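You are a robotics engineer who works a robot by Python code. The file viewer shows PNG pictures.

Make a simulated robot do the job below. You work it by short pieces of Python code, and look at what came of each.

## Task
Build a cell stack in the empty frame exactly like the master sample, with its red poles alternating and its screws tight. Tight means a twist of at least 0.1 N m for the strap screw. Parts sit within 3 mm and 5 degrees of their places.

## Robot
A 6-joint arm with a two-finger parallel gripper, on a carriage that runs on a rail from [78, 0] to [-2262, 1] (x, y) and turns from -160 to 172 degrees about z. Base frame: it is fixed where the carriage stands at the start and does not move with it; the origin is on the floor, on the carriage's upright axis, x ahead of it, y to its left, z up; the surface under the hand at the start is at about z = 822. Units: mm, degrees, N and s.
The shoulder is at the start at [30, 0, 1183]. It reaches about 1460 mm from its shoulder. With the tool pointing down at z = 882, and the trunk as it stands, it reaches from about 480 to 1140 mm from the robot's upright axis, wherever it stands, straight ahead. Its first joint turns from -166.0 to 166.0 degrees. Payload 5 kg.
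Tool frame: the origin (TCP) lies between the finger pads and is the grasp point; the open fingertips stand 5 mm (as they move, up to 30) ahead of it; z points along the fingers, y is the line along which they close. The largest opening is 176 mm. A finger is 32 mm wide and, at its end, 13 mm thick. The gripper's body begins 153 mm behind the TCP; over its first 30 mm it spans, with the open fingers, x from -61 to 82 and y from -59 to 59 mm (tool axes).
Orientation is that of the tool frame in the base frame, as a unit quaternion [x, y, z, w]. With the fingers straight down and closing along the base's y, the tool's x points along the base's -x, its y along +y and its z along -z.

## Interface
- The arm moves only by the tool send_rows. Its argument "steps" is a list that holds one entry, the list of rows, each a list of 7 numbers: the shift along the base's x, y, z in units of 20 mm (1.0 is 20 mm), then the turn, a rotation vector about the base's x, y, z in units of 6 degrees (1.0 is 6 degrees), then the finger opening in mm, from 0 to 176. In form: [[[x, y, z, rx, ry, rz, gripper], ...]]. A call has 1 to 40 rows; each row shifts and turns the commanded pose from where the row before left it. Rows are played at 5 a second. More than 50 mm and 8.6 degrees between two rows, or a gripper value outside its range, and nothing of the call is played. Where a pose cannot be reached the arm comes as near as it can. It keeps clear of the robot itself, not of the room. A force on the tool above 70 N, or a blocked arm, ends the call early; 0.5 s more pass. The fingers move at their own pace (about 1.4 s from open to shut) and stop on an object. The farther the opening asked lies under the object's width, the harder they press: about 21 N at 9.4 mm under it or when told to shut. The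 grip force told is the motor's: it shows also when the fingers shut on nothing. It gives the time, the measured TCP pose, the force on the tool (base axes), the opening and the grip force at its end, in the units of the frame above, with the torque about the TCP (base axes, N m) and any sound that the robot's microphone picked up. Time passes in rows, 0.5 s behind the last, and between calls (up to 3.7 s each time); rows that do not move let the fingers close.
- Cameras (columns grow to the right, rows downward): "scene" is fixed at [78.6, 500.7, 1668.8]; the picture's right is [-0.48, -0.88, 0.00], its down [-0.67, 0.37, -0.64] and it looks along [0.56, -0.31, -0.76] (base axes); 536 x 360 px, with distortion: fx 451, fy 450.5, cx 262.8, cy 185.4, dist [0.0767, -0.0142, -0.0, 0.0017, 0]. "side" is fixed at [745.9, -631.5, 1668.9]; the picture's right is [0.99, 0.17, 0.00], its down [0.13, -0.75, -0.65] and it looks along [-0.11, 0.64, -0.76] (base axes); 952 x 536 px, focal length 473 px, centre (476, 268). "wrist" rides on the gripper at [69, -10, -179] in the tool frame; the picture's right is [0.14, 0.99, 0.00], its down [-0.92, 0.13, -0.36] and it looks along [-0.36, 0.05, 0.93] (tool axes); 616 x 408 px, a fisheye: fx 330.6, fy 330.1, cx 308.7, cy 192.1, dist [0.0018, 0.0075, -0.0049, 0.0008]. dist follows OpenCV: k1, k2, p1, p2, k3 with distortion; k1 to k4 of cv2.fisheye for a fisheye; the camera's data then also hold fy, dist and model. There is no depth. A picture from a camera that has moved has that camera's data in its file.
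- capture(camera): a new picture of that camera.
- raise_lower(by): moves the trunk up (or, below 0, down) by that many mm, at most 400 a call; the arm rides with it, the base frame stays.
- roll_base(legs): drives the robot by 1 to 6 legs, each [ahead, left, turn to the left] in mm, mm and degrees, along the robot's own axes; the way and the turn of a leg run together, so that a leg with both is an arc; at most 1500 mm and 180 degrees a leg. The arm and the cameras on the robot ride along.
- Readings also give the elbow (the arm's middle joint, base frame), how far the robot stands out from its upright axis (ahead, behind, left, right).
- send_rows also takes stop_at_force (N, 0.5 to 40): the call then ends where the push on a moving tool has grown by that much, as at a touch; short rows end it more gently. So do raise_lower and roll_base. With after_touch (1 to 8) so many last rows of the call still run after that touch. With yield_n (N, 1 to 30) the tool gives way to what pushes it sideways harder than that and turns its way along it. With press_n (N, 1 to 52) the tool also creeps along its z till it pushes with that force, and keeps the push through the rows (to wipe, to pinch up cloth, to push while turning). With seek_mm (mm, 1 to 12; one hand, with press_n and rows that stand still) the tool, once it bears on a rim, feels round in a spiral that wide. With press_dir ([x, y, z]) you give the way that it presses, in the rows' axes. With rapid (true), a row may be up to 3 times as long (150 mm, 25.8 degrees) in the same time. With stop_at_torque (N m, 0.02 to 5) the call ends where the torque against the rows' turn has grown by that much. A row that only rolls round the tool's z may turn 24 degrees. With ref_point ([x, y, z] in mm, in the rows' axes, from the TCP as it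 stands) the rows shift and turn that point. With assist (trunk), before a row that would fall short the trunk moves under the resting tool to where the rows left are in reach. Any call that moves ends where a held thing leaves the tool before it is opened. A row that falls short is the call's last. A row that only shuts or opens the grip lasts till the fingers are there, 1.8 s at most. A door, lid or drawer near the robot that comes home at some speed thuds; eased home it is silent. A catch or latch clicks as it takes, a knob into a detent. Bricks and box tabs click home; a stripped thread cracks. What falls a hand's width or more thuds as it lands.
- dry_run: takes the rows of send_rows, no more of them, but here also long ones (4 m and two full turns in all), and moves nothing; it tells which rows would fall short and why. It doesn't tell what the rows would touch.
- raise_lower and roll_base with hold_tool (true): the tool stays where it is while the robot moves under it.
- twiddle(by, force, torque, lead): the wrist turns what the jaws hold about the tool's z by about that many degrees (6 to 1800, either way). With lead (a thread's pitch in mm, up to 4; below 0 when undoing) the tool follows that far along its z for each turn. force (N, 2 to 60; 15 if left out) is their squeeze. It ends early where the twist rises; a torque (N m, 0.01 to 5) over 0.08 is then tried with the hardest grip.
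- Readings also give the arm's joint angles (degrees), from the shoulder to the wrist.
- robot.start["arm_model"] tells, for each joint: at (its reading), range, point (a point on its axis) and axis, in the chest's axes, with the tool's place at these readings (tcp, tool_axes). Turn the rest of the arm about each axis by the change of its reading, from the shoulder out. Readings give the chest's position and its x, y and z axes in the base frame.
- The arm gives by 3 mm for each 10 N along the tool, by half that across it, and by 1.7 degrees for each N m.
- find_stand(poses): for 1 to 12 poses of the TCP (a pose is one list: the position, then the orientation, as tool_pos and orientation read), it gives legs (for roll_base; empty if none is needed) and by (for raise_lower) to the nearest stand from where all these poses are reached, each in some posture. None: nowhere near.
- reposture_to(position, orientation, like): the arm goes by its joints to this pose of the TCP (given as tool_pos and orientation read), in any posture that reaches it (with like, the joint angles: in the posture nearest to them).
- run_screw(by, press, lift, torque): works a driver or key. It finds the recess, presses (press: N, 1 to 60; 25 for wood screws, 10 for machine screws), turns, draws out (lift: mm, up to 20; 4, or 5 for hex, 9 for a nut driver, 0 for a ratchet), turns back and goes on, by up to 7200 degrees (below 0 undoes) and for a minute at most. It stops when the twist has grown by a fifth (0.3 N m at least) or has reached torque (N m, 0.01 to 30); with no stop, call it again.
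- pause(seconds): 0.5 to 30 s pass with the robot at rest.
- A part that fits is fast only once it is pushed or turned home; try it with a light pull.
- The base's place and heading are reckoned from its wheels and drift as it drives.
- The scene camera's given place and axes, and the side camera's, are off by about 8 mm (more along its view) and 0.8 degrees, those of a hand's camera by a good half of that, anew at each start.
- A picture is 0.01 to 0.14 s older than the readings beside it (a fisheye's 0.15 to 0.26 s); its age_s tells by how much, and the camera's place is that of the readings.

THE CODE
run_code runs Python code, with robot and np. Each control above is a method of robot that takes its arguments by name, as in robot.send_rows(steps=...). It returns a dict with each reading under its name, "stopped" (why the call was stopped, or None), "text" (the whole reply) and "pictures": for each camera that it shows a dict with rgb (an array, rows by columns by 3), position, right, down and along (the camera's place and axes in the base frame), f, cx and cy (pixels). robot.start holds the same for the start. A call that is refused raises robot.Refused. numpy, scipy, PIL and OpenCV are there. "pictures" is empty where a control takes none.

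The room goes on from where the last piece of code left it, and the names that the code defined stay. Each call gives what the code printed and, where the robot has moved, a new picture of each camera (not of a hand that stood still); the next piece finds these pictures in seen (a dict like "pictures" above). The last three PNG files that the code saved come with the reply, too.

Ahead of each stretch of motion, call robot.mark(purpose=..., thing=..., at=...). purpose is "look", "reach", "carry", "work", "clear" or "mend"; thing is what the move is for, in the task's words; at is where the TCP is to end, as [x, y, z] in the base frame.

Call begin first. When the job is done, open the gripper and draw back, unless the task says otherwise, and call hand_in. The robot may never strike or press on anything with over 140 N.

Request:
begin()

```text
The code runs in /workdir/runs/start0.
clock: 0.0
tool_pos: [586.2, 139.6, 1130.6]
orientation: [0.0, 1.0, 0.0, 0.0]
force: [-0.7, -0.2, -0.7]
torque: [-0.01, -0.01, 0.02]
width: 176.1
gripper_force: 0.0
joint angles: [-14.0, 17.1, 0.0, 122.4, 0.0, 40.5, 14.0]
elbow: [256.7, 56.9, 1792.3]
trunk travel left (down, up): [-150.0, 200.0]
robot x, y, heading: [-1.3, 0.7, -0.1]
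stands out: [653.0, 2492.0, 346.0, 247.0]
chest position: [0.3, -0.8, 1183.8]
chest axes: [[1.0, 0.0, 0.0], [0.0, 1.0, 0.0], [0.0, 0.0, 1.0]]
at 0 s; pictures: scene, wrist, side
```

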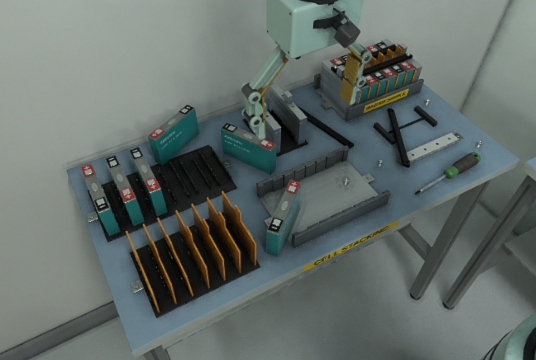

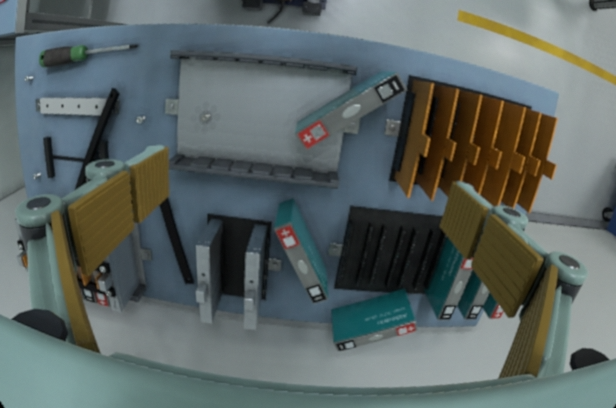

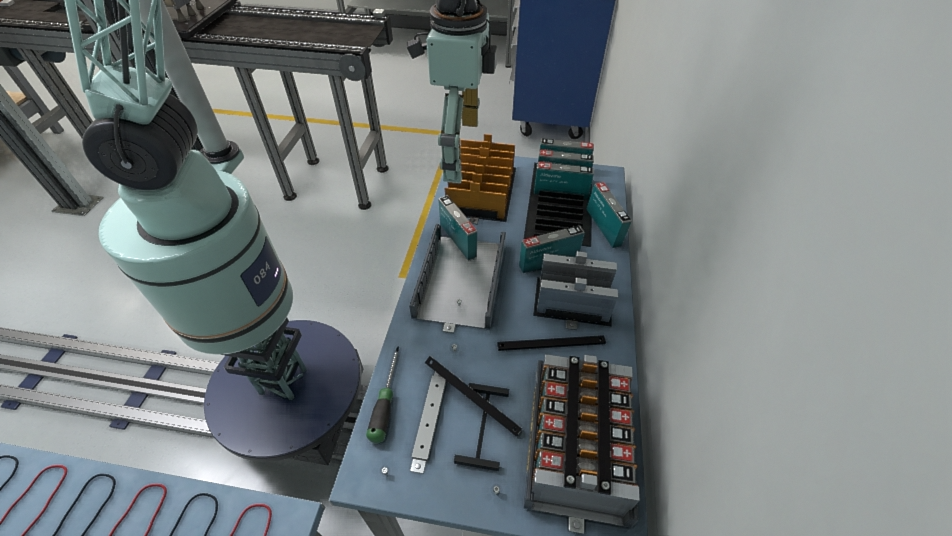

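```python
from PIL import Image
import cv2, json
S=robot.start
print(S.keys())
for k,v in S.items():
    if k!='pictures': print(k,v)
P=S['pictures']
for c in P:
    print(c,{k:v for k,v in P[c].items() if k!='rgb'})
def crop(p,box,s,name):
    im=Image.fromarray(p['rgb']).crop(box); im=im.resize((int(im.width*s),int(im.height*s)),Image.BICUBIC); im.save(name)
crop(P['side'],(490,330,690,536),6,'a.png')
crop(P['side'],(340,300,560,520),5,'b.png')
crop(P['side'],(400,120,660,350),5,'c.png')
```

```text
dict_keys(['stopped', 'text', 'clock', 'tool_pos', 'orientation', 'force', 'torque', 'width', 'gripper_force', 'joint angles', 'elbow', 'trunk travel left (down, up)', 'robot x, y, heading', 'stands out', 'chest position', 'chest axes', 'pictures', 'arm_model'])
stopped None
text clock: 0.0
tool_pos: [586.2, 139.6, 1130.6]
orientation: [0.0, 1.0, 0.0, 0.0]
force: [-0.7, -0.2, -0.7]
torque: [-0.01, -0.01, 0.02]
width: 176.1
gripper_force: 0.0
joint angles: [-14.0, 17.1, 0.0, 122.4, 0.0, 40.5, 14.0]
elbow: [256.7, 56.9, 1792.3]
trunk travel left (down, up): [-150.0, 200.0]
robot x, y, heading: [-1.3, 0.7, -0.1]
stands out: [653.0, 2492.0, 346.0, 247.0]
chest position: [0.3, -0.8, 1183.8]
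chest axes: [[1.0, 0.0, 0.0], [0.0, 1.0, 0.0], [0.0, 0.0, 1.0]]
clock 0.0
tool_pos [586.2, 139.6, 1130.6]
orientation [0.0, 1.0, 0.0, 0.0]
force [-0.7, -0.2, -0.7]
torque [-0.01, -0.01, 0.02]
width 176.1
gripper_force 0.0
joint angles [-14.0, 17.1, 0.0, 122.4, 0.0, 40.5, 14.0]
elbow [256.7, 56.9, 1792.3]
trunk travel left (down, up) [-150.0, 200.0]
robot x, y, heading [-1.3, 0.7, -0.1]
stands out [653.0, 2492.0, 346.0, 247.0]
chest position [0.3, -0.8, 1183.8]
chest axes [[1.0, 0.0, 0.0], [0.0, 1.0, 0.0], [0.0, 0.0, 1.0]]
arm_model {'at': [-14.02, 17.09, 0.0, 122.42, 0.0, 40.48, 14.02], 'range': [[-164.0, 164.0], [-84.0, 118.0], [0.0, 0.0], [2.0, 147.0], [-164.0, 164.0], [-115.0, 115.0], [-172.0, 172.0]], 'point': [[30.0, 0.0, -178.0], [30.0, 0.0, 0.0], [85.6, 13.9, 186.3], [257.0, 56.7, 607.7], [385.0, 88.6, 522.4], [586.5, 138.9, 279.1], [586.5, 138.9, 209.1]], 'axis': [[0.0, 0.0, -1.0], [-0.2423, 0.9702, 0.0], [0.0, 0.0, 0.0], [-0.2423, 0.9702, 0.0], [0.6299, 0.1573, -0.7606], [-0.2422, 0.9702, 0.0], [0.0, 0.0, -1.0]], 'slides': [False, False, False, False, False, False, False], 'tcp': [586.5, 139.0, -53.9], 'tool_axes': [[-1.0, -0.0001, 0.0], [-0.0001, 1.0, 0.0], [0.0, 0.0, -1.0]]}
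scene {'position': array([  78.6,  500.7, 1668.8]), 'right': array([-0.4838, -0.8752,  0.    ]), 'down': array([-0.6692,  0.3699, -0.6445]), 'along': array([ 0.5641, -0.3118, -0.7646]), 'f': 451.0, 'cx': 262.8, 'cy': 185.4, 'fy': 450.5, 'dist': array([ 0.0767, -0.0142, -0.    ,  0.0017,  0.    ]), 'model': 'radial', 'age_s': 0.06}
wrist {'position': array([ 516.8,  129.4, 1308.4]), 'right': array([-0.1378,  0.9905,  0.0015]), 'down': array([0.923 , 0.1278, 0.3629]), 'along': array([ 0.3593,  0.0514, -0.9318]), 'f': 330.6, 'cx': 308.7, 'cy': 192.1, 'fy': 330.1, 'dist': array([ 0.0018,  0.0075, -0.0049,  0.0008]), 'model': 'fisheye', 'age_s': 0.195}
side {'position': array([ 745.9, -631.5, 1668.9]), 'right': array([0.9853, 0.1707, 0.    ]), 'down': array([ 0.1295, -0.7475, -0.6515]), 'along': array([-0.1112,  0.6419, -0.7587]), 'f': 472.8, 'cx': 476.0, 'cy': 268.0, 'age_s': 0.079}
at 0 s; pictures: a.png, b.png, c.png
```

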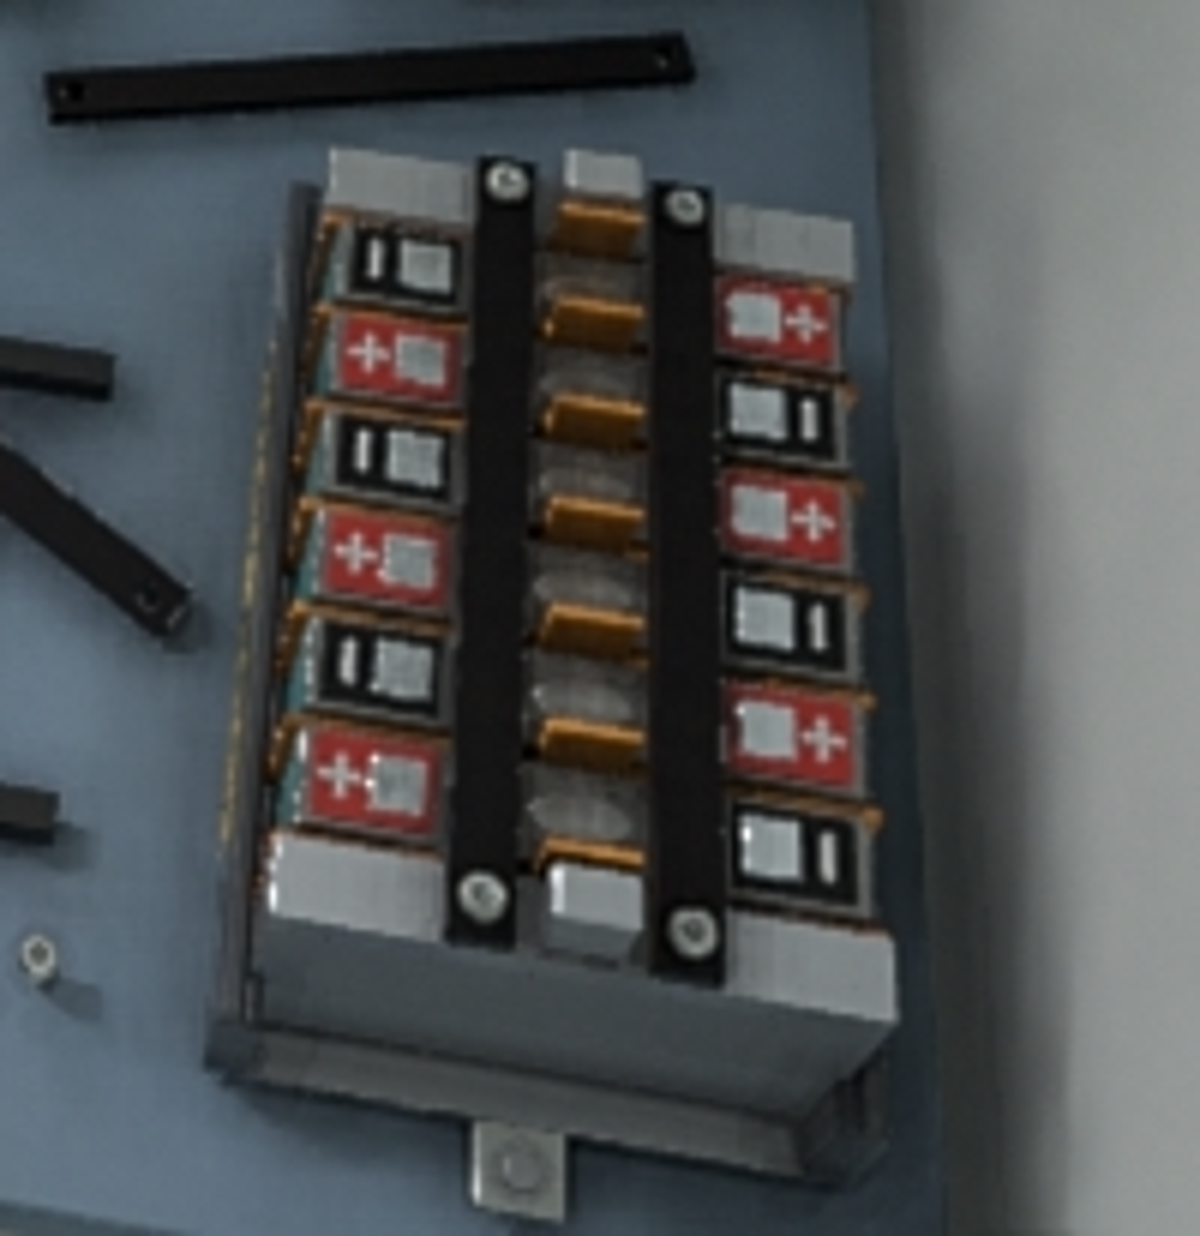

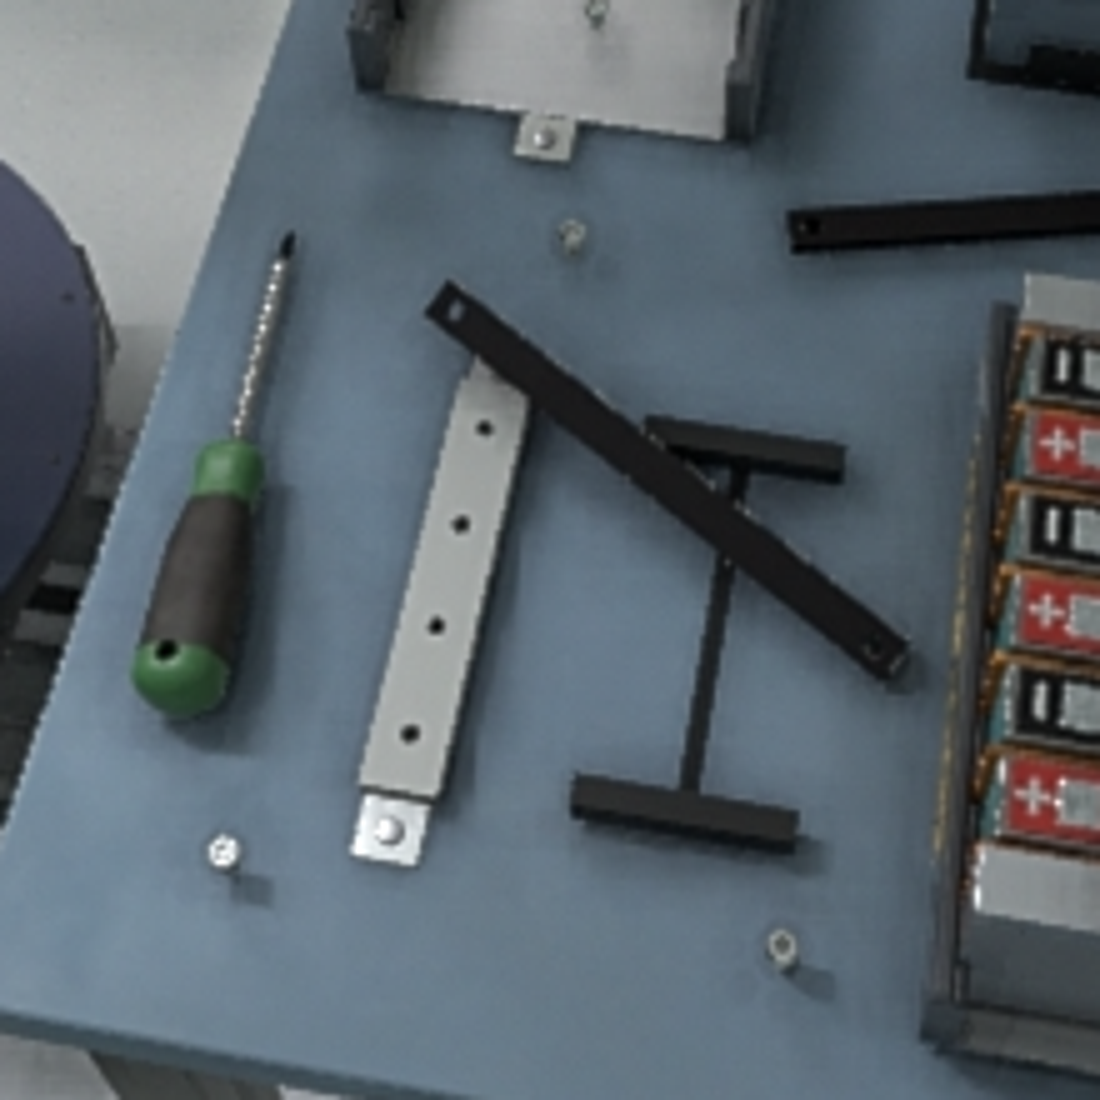

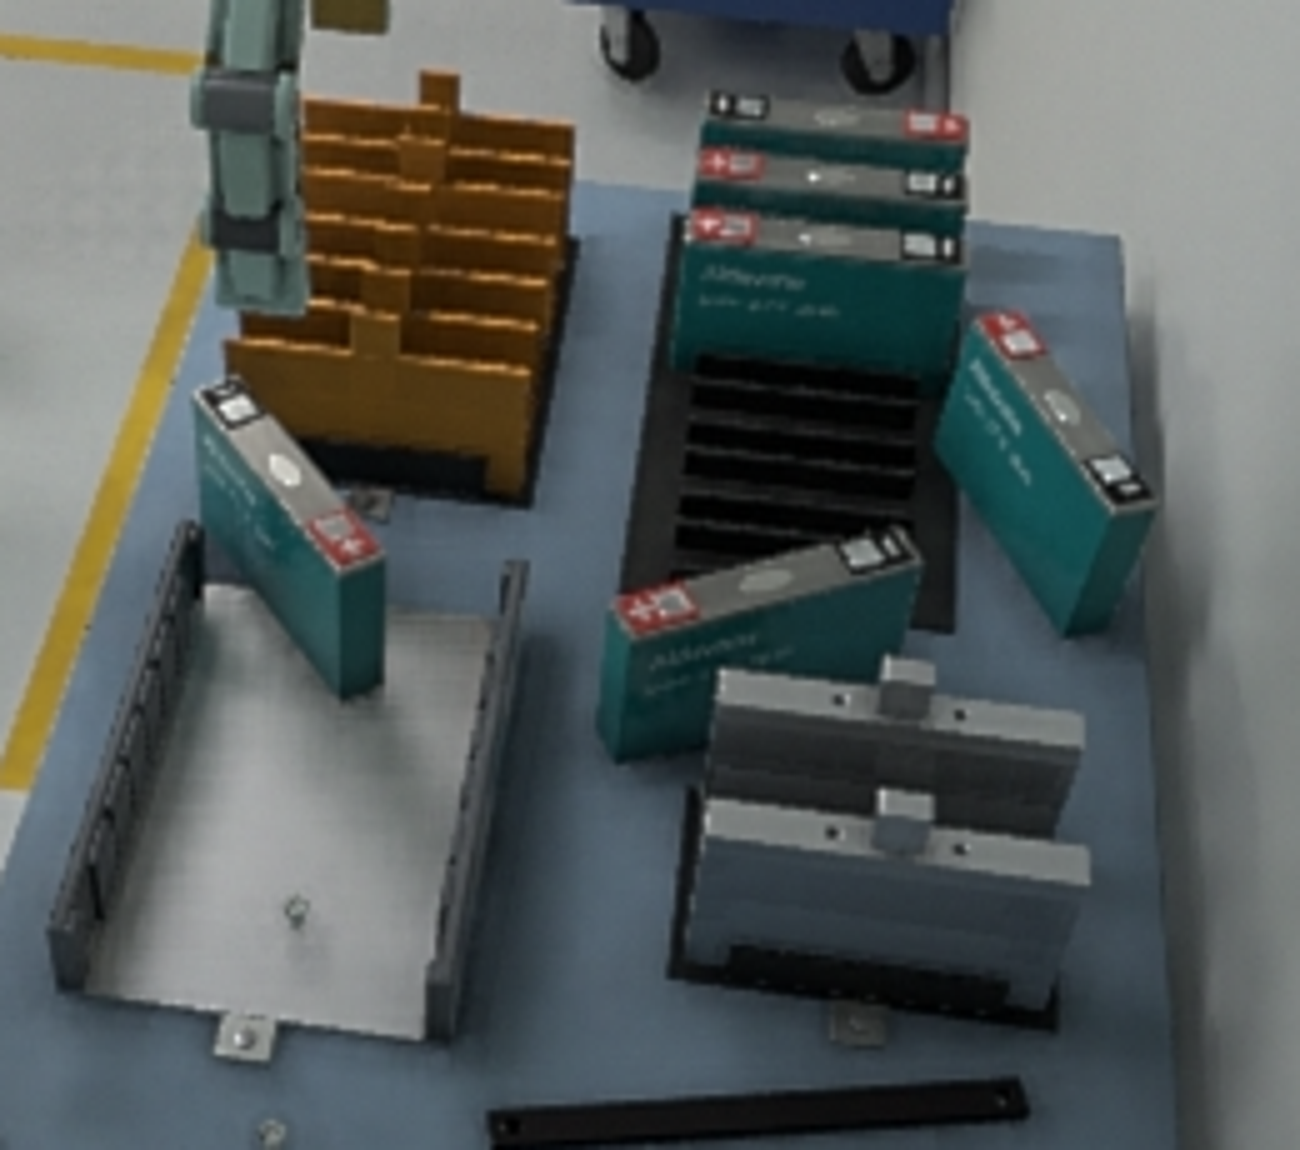

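```python
crop(P['scene'],(60,80,300,340),5,'a.png')
crop(P['scene'],(240,20,510,260),5,'b.png')
crop(P['wrist'],(0,20,616,370),2.8,'c.png')
```

```text
at 0 s; pictures: a.png, b.png, c.png
```

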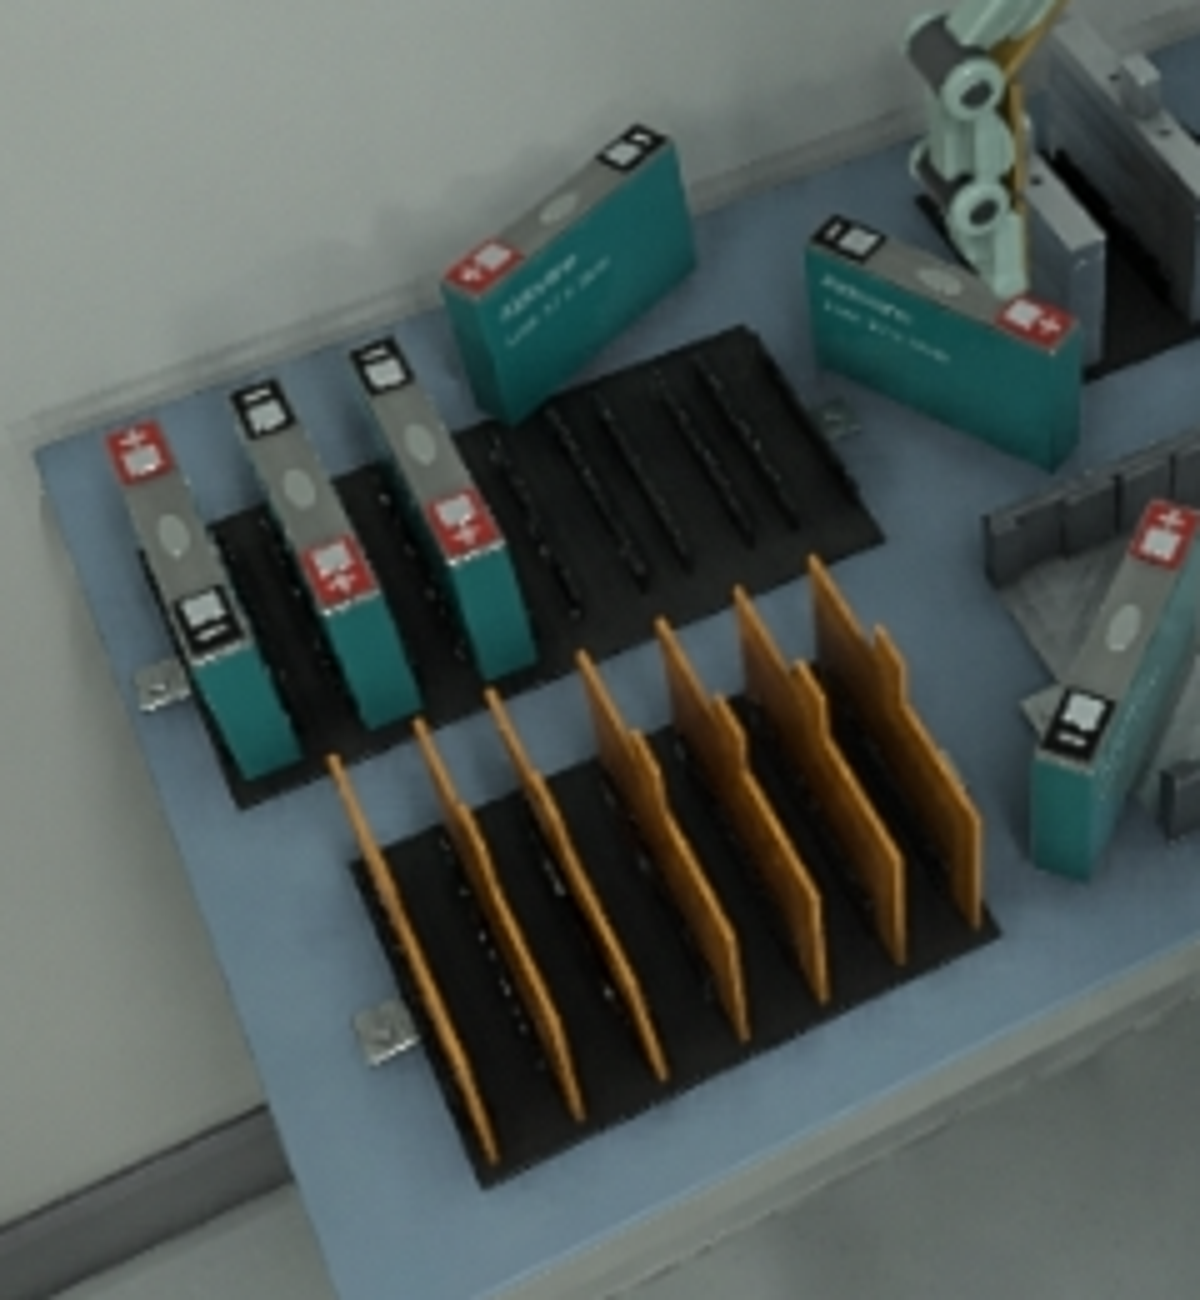

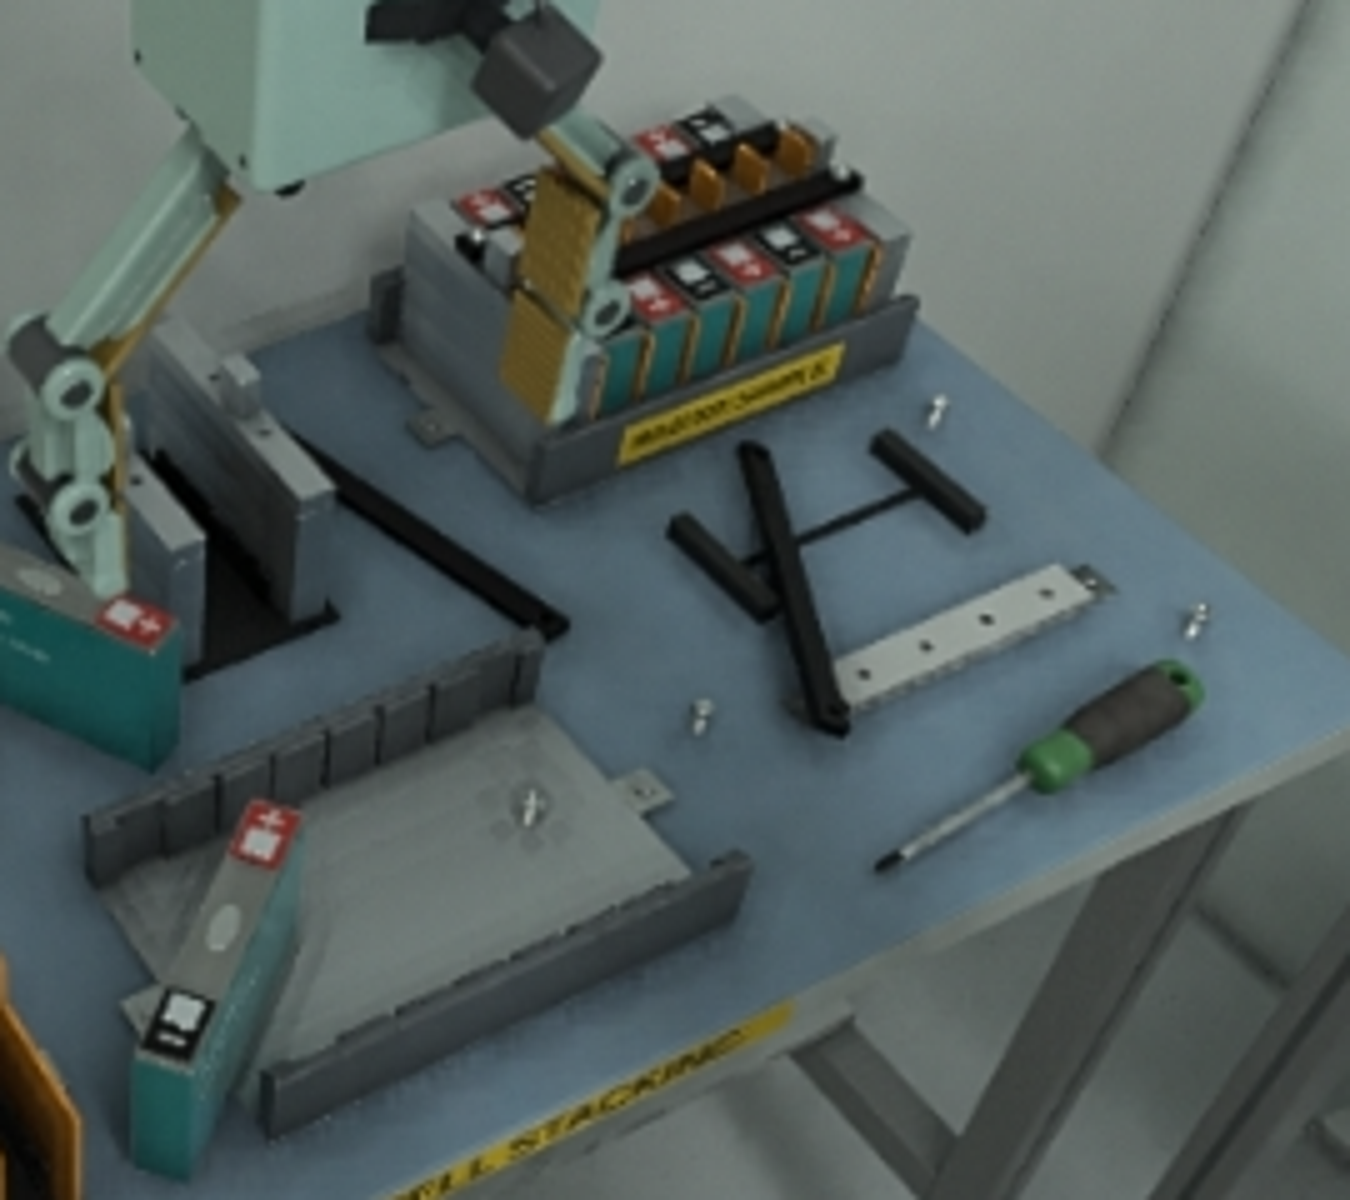

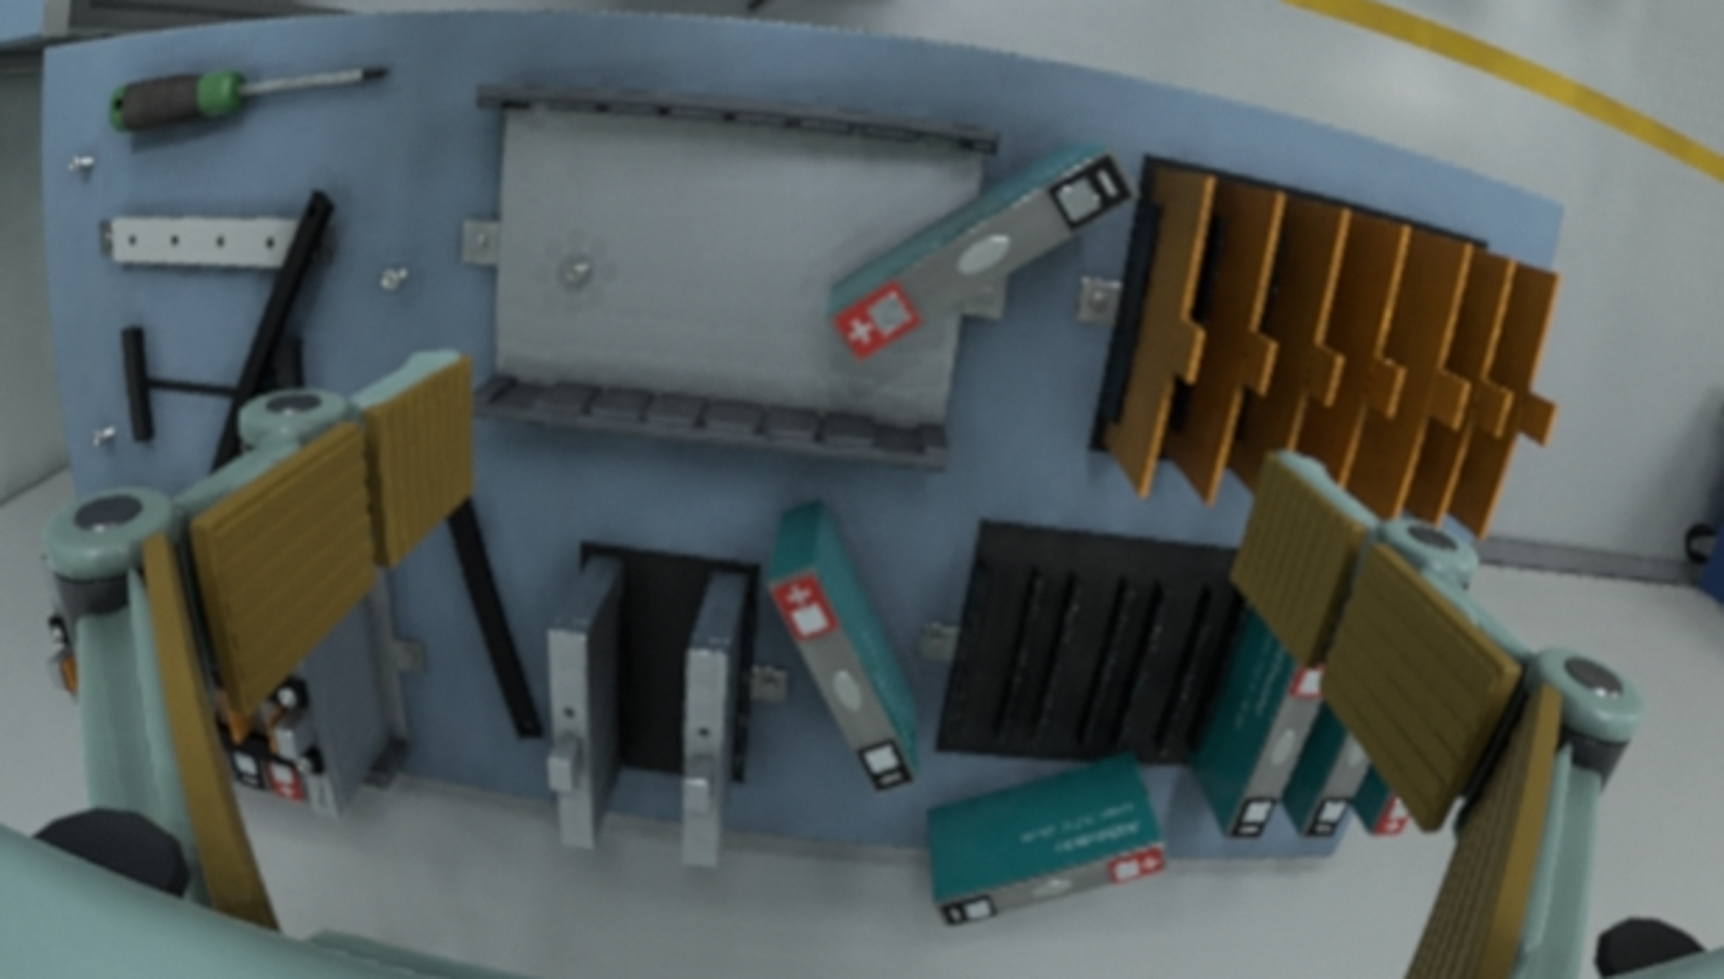

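```python
import time
from scipy.spatial.transform import Rotation as Rot
from scipy.optimize import least_squares
def camR(p):
    R=np.array([p['right'],p['down'],p['along']],float)
    U,_,Vt=np.linalg.svd(R); return U@Vt   # rows: world->cam
def proj(p,X):
    X=np.asarray(X,float); sh=X.shape[:-1]; X=X.reshape(-1,3)
    c=(X-p['position'])@camR(p).T
    f=p['f']; fy=p.get('fy',f)
    m=p.get('model')
    if m=='fisheye':
        r=np.hypot(c[:,0],c[:,1]); th=np.arctan2(r,c[:,2]); k=p['dist']
        td=th*(1+k[0]*th**2+k[1]*th**4+k[2]*th**6+k[3]*th**8)
        s=td/np.maximum(r,1e-9); x=c[:,0]*s; y=c[:,1]*s
    else:
        x=c[:,0]/c[:,2]; y=c[:,1]/c[:,2]
        if m=='radial':
            k1,k2,p1,p2,k3=p['dist']; r2=x*x+y*y; g=1+k1*r2+k2*r2*r2+k3*r2**3
            x,y=x*g+2*p1*x*y+p2*(r2+2*x*x), y*g+p1*(r2+2*y*y)+2*p2*x*y
    return np.stack([f*x+p['cx'],fy*y+p['cy']],-1).reshape(sh+(2,))
def ray(p,uv):
    uv=np.asarray(uv,float).reshape(-1,2); f=p['f']; fy=p.get('fy',f)
    x=(uv[:,0]-p['cx'])/f; y=(uv[:,1]-p['cy'])/fy; m=p.get('model')
    if m=='fisheye':
        td=np.hypot(x,y); th=td.copy(); k=p['dist']
        for _ in range(20): th=td/(1+k[0]*th**2+k[1]*th**4+k[2]*th**6+k[3]*th**8)
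        s=np.sin(th)/np.maximum(td,1e-9); c=np.stack([x*s,y*s,np.cos(th)],-1)
    else:
        if m=='radial':
            k1,k2,p1,p2,k3=p['dist']; x0,y0=x.copy(),y.copy()
            for _ in range(30):
                r2=x*x+y*y; g=1+k1*r2+k2*r2*r2+k3*r2**3
                x,y=(x0-2*p1*x*y-p2*(r2+2*x*x))/g,(y0-p1*(r2+2*y*y)-2*p2*x*y)/g
        c=np.stack([x,y,np.ones_like(x)],-1); c/=np.linalg.norm(c,axis=1)[:,None]
    return c@camR(p)
def onz(p,uv,z):
    d=ray(p,uv); t=(z-p['position'][2])/d[:,2]; r=p['position']+d*t[:,None]
    return r[0] if len(r)==1 else r
def tri(obs):
    A=np.zeros((3,3)); b=np.zeros(3)
    for p,uv in obs:
        d=ray(p,uv)[0]; M=np.eye(3)-np.outer(d,d); A+=M; b+=M@p['position']
    X=np.linalg.solve(A,b)
    return X,[np.round(proj(p,X)-uv,1) for p,uv in obs]
def grab(cam,n=4):
    ims=[]
    for i in range(n):
        r=robot.capture(camera=cam); p=r['pictures'][cam]; ims.append(p['rgb'].astype(np.float32))
    p=dict(p); p['rgb']=np.clip(np.mean(ims,0)+.5,0,255).astype(np.uint8); p['fl']=np.mean(ims,0)
    return p,r
t=time.time()
A0={}
for c in ['scene','side','wrist']:
    A0[c],r=grab(c,6)
print(time.time()-t, r.keys(), r['text'])
def gcrop(p,box,s,name=None,gamma=1.0,step=10,pts=None,lines=None,ret=False):
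    x0,y0,x1,y1=box
    src=p.get('fl',p['rgb']).astype(np.float32)
    W,H=int((x1-x0)*s),int((y1-y0)*s)
    mx,my=np.meshgrid(x0+np.arange(W,dtype=np.float32)/s,y0+np.arange(H,dtype=np.float32)/s)
    im=cv2.remap(src,mx,my,cv2.INTER_CUBIC)
    im=(np.clip(im/255,0,1)**gamma*255).astype(np.uint8)
    for u in range(int(np.ceil(x0/step)*step),int(x1),step):
        X=int((u-x0)*s); cv2.line(im,(X,0),(X,8),(255,255,0),1); cv2.putText(im,str(u),(X-12,20),0,0.4,(255,255,0),1)
    for v in range(int(np.ceil(y0/step)*step),int(y1),step):
        Y=int((v-y0)*s); cv2.line(im,(0,Y),(8,Y),(255,255,0),1); cv2.putText(im,str(v),(10,Y+4),0,0.4,(255,255,0),1)
    if pts is not None:
        for q in np.asarray(pts).reshape(-1,2):
            cv2.drawMarker(im,(int(round((q[0]-x0)*s)),int(round((q[1]-y0)*s))),(255,0,255),cv2.MARKER_CROSS,8,1)
    if lines is not None:
        for L in lines:
            L=np.asarray(L,float); 
            for a,b in zip(L[:-1],L[1:]):
                q=proj(p,np.linspace(a,b,12)); q=((q-[x0,y0])*s*16).astype(np.int32)
                cv2.polylines(im,[q],False,(0,255,0),1,cv2.LINE_AA,4)
    if name: Image.fromarray(im).save(name)
    if ret: return im
gcrop(A0['side'],(400,200,520,360),8,'a.png',0.7)
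gcrop(A0['scene'],(245,135,405,255),8,'b.png',0.7)
gcrop(A0['wrist'],(150,30,410,200),6,'c.png',0.7)
```

```text
10.414448261260986 dict_keys(['stopped', 'text', 'taken', 'pictures']) taken
at 0 s; pictures: a.png, b.png, c.png
```

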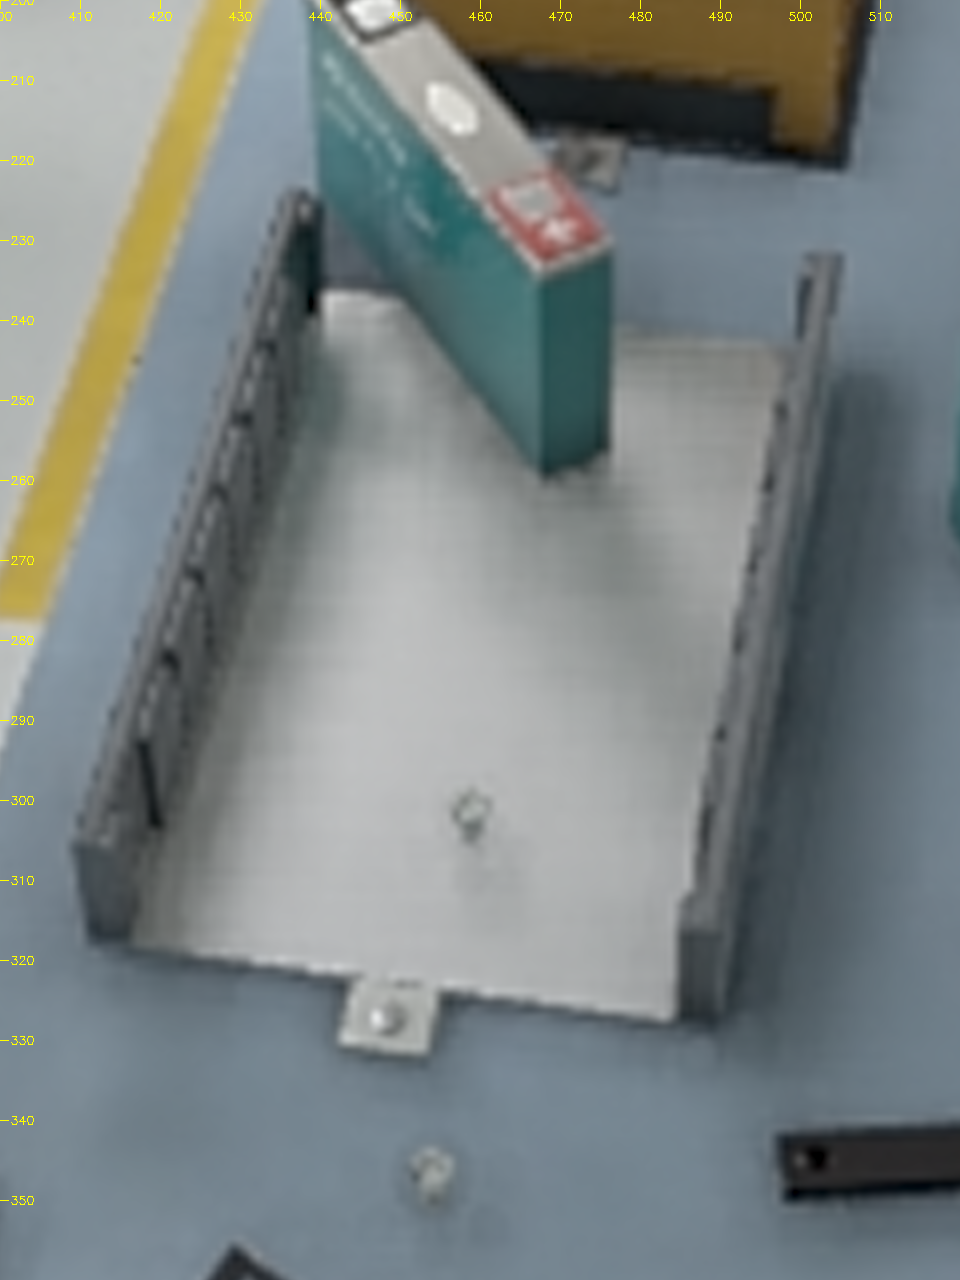

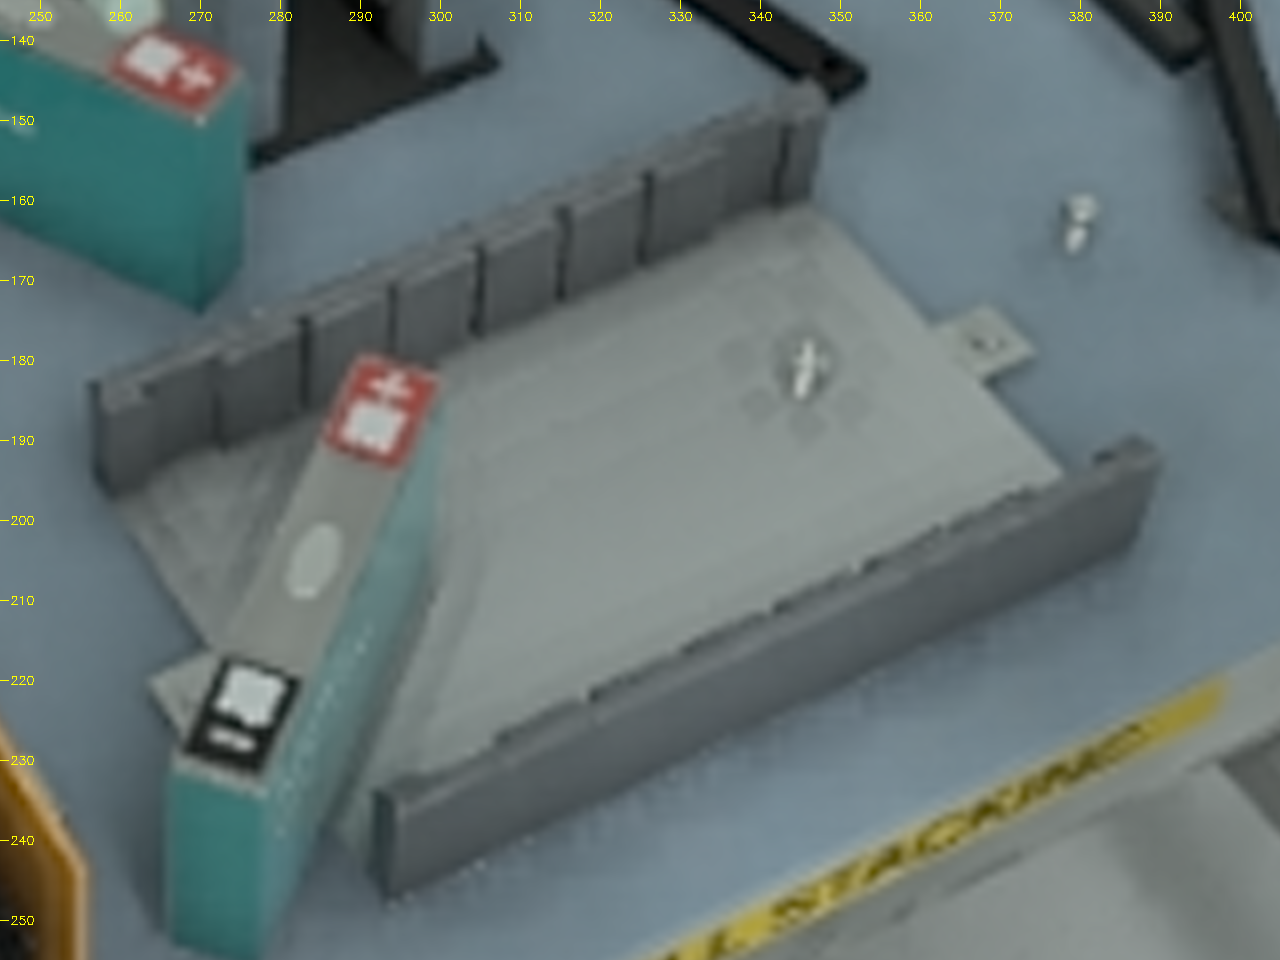

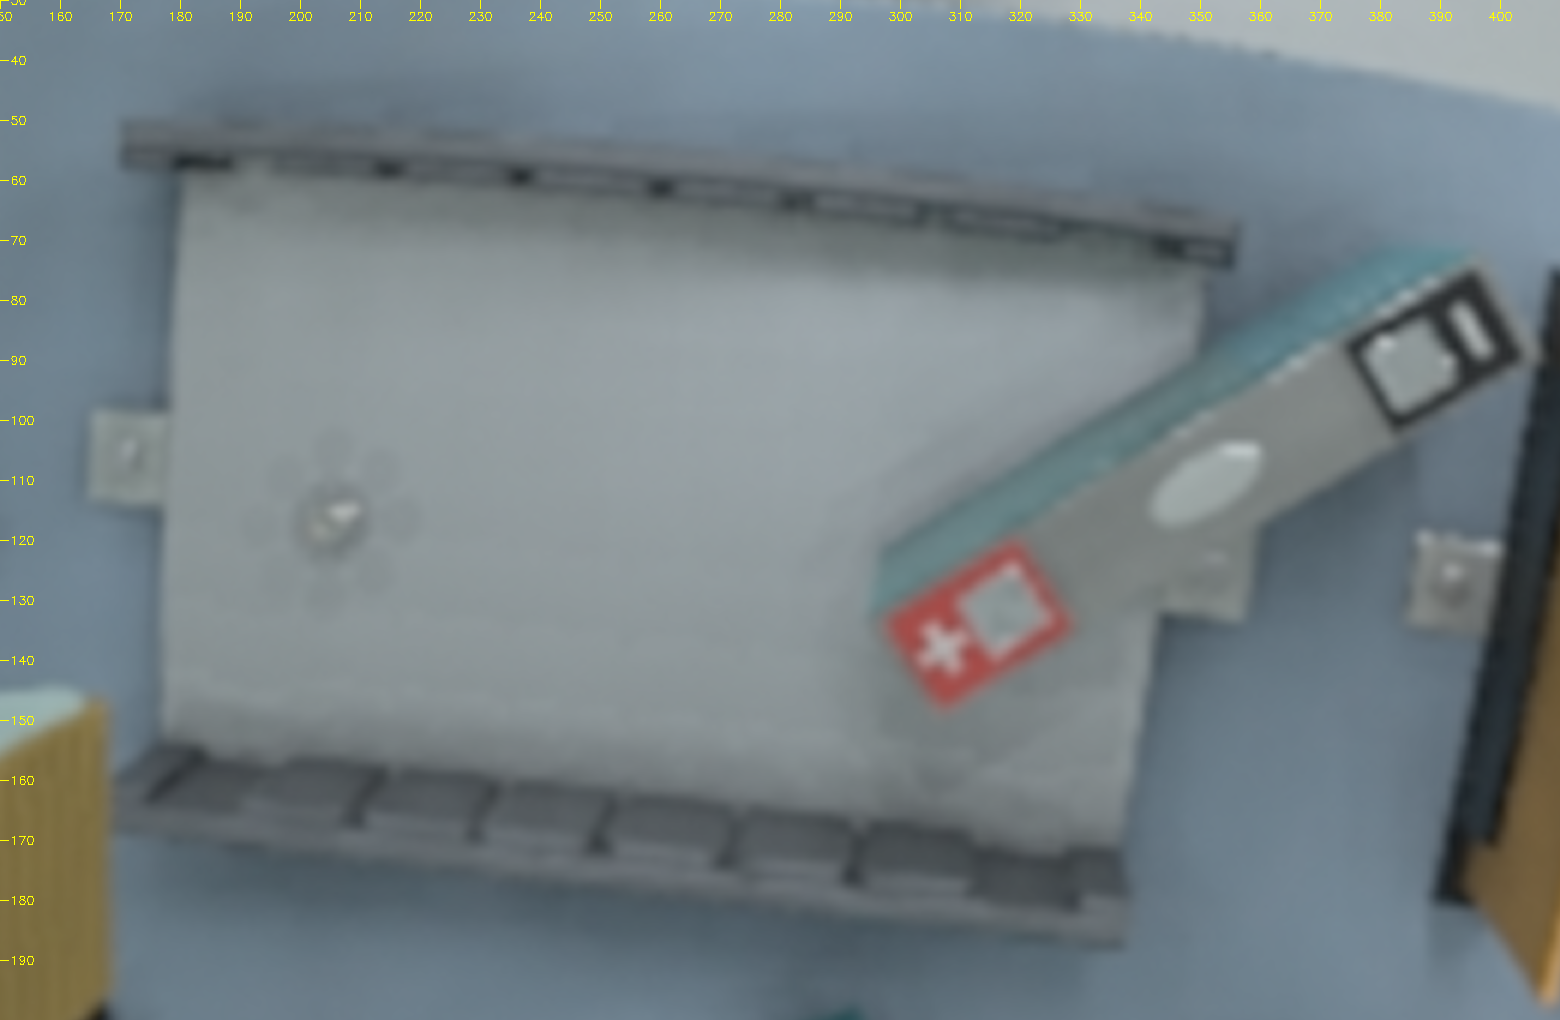

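```python
gcrop(A0['side'],(355,335,535,505),7,'a.png',0.7)
gcrop(A0['scene'],(360,85,500,205),9,'b.png',0.7)
gcrop(A0['wrist'],(5,10,165,185),7,'c.png',0.7)
```

```text
at 0 s; pictures: a.png, b.png, c.png
```

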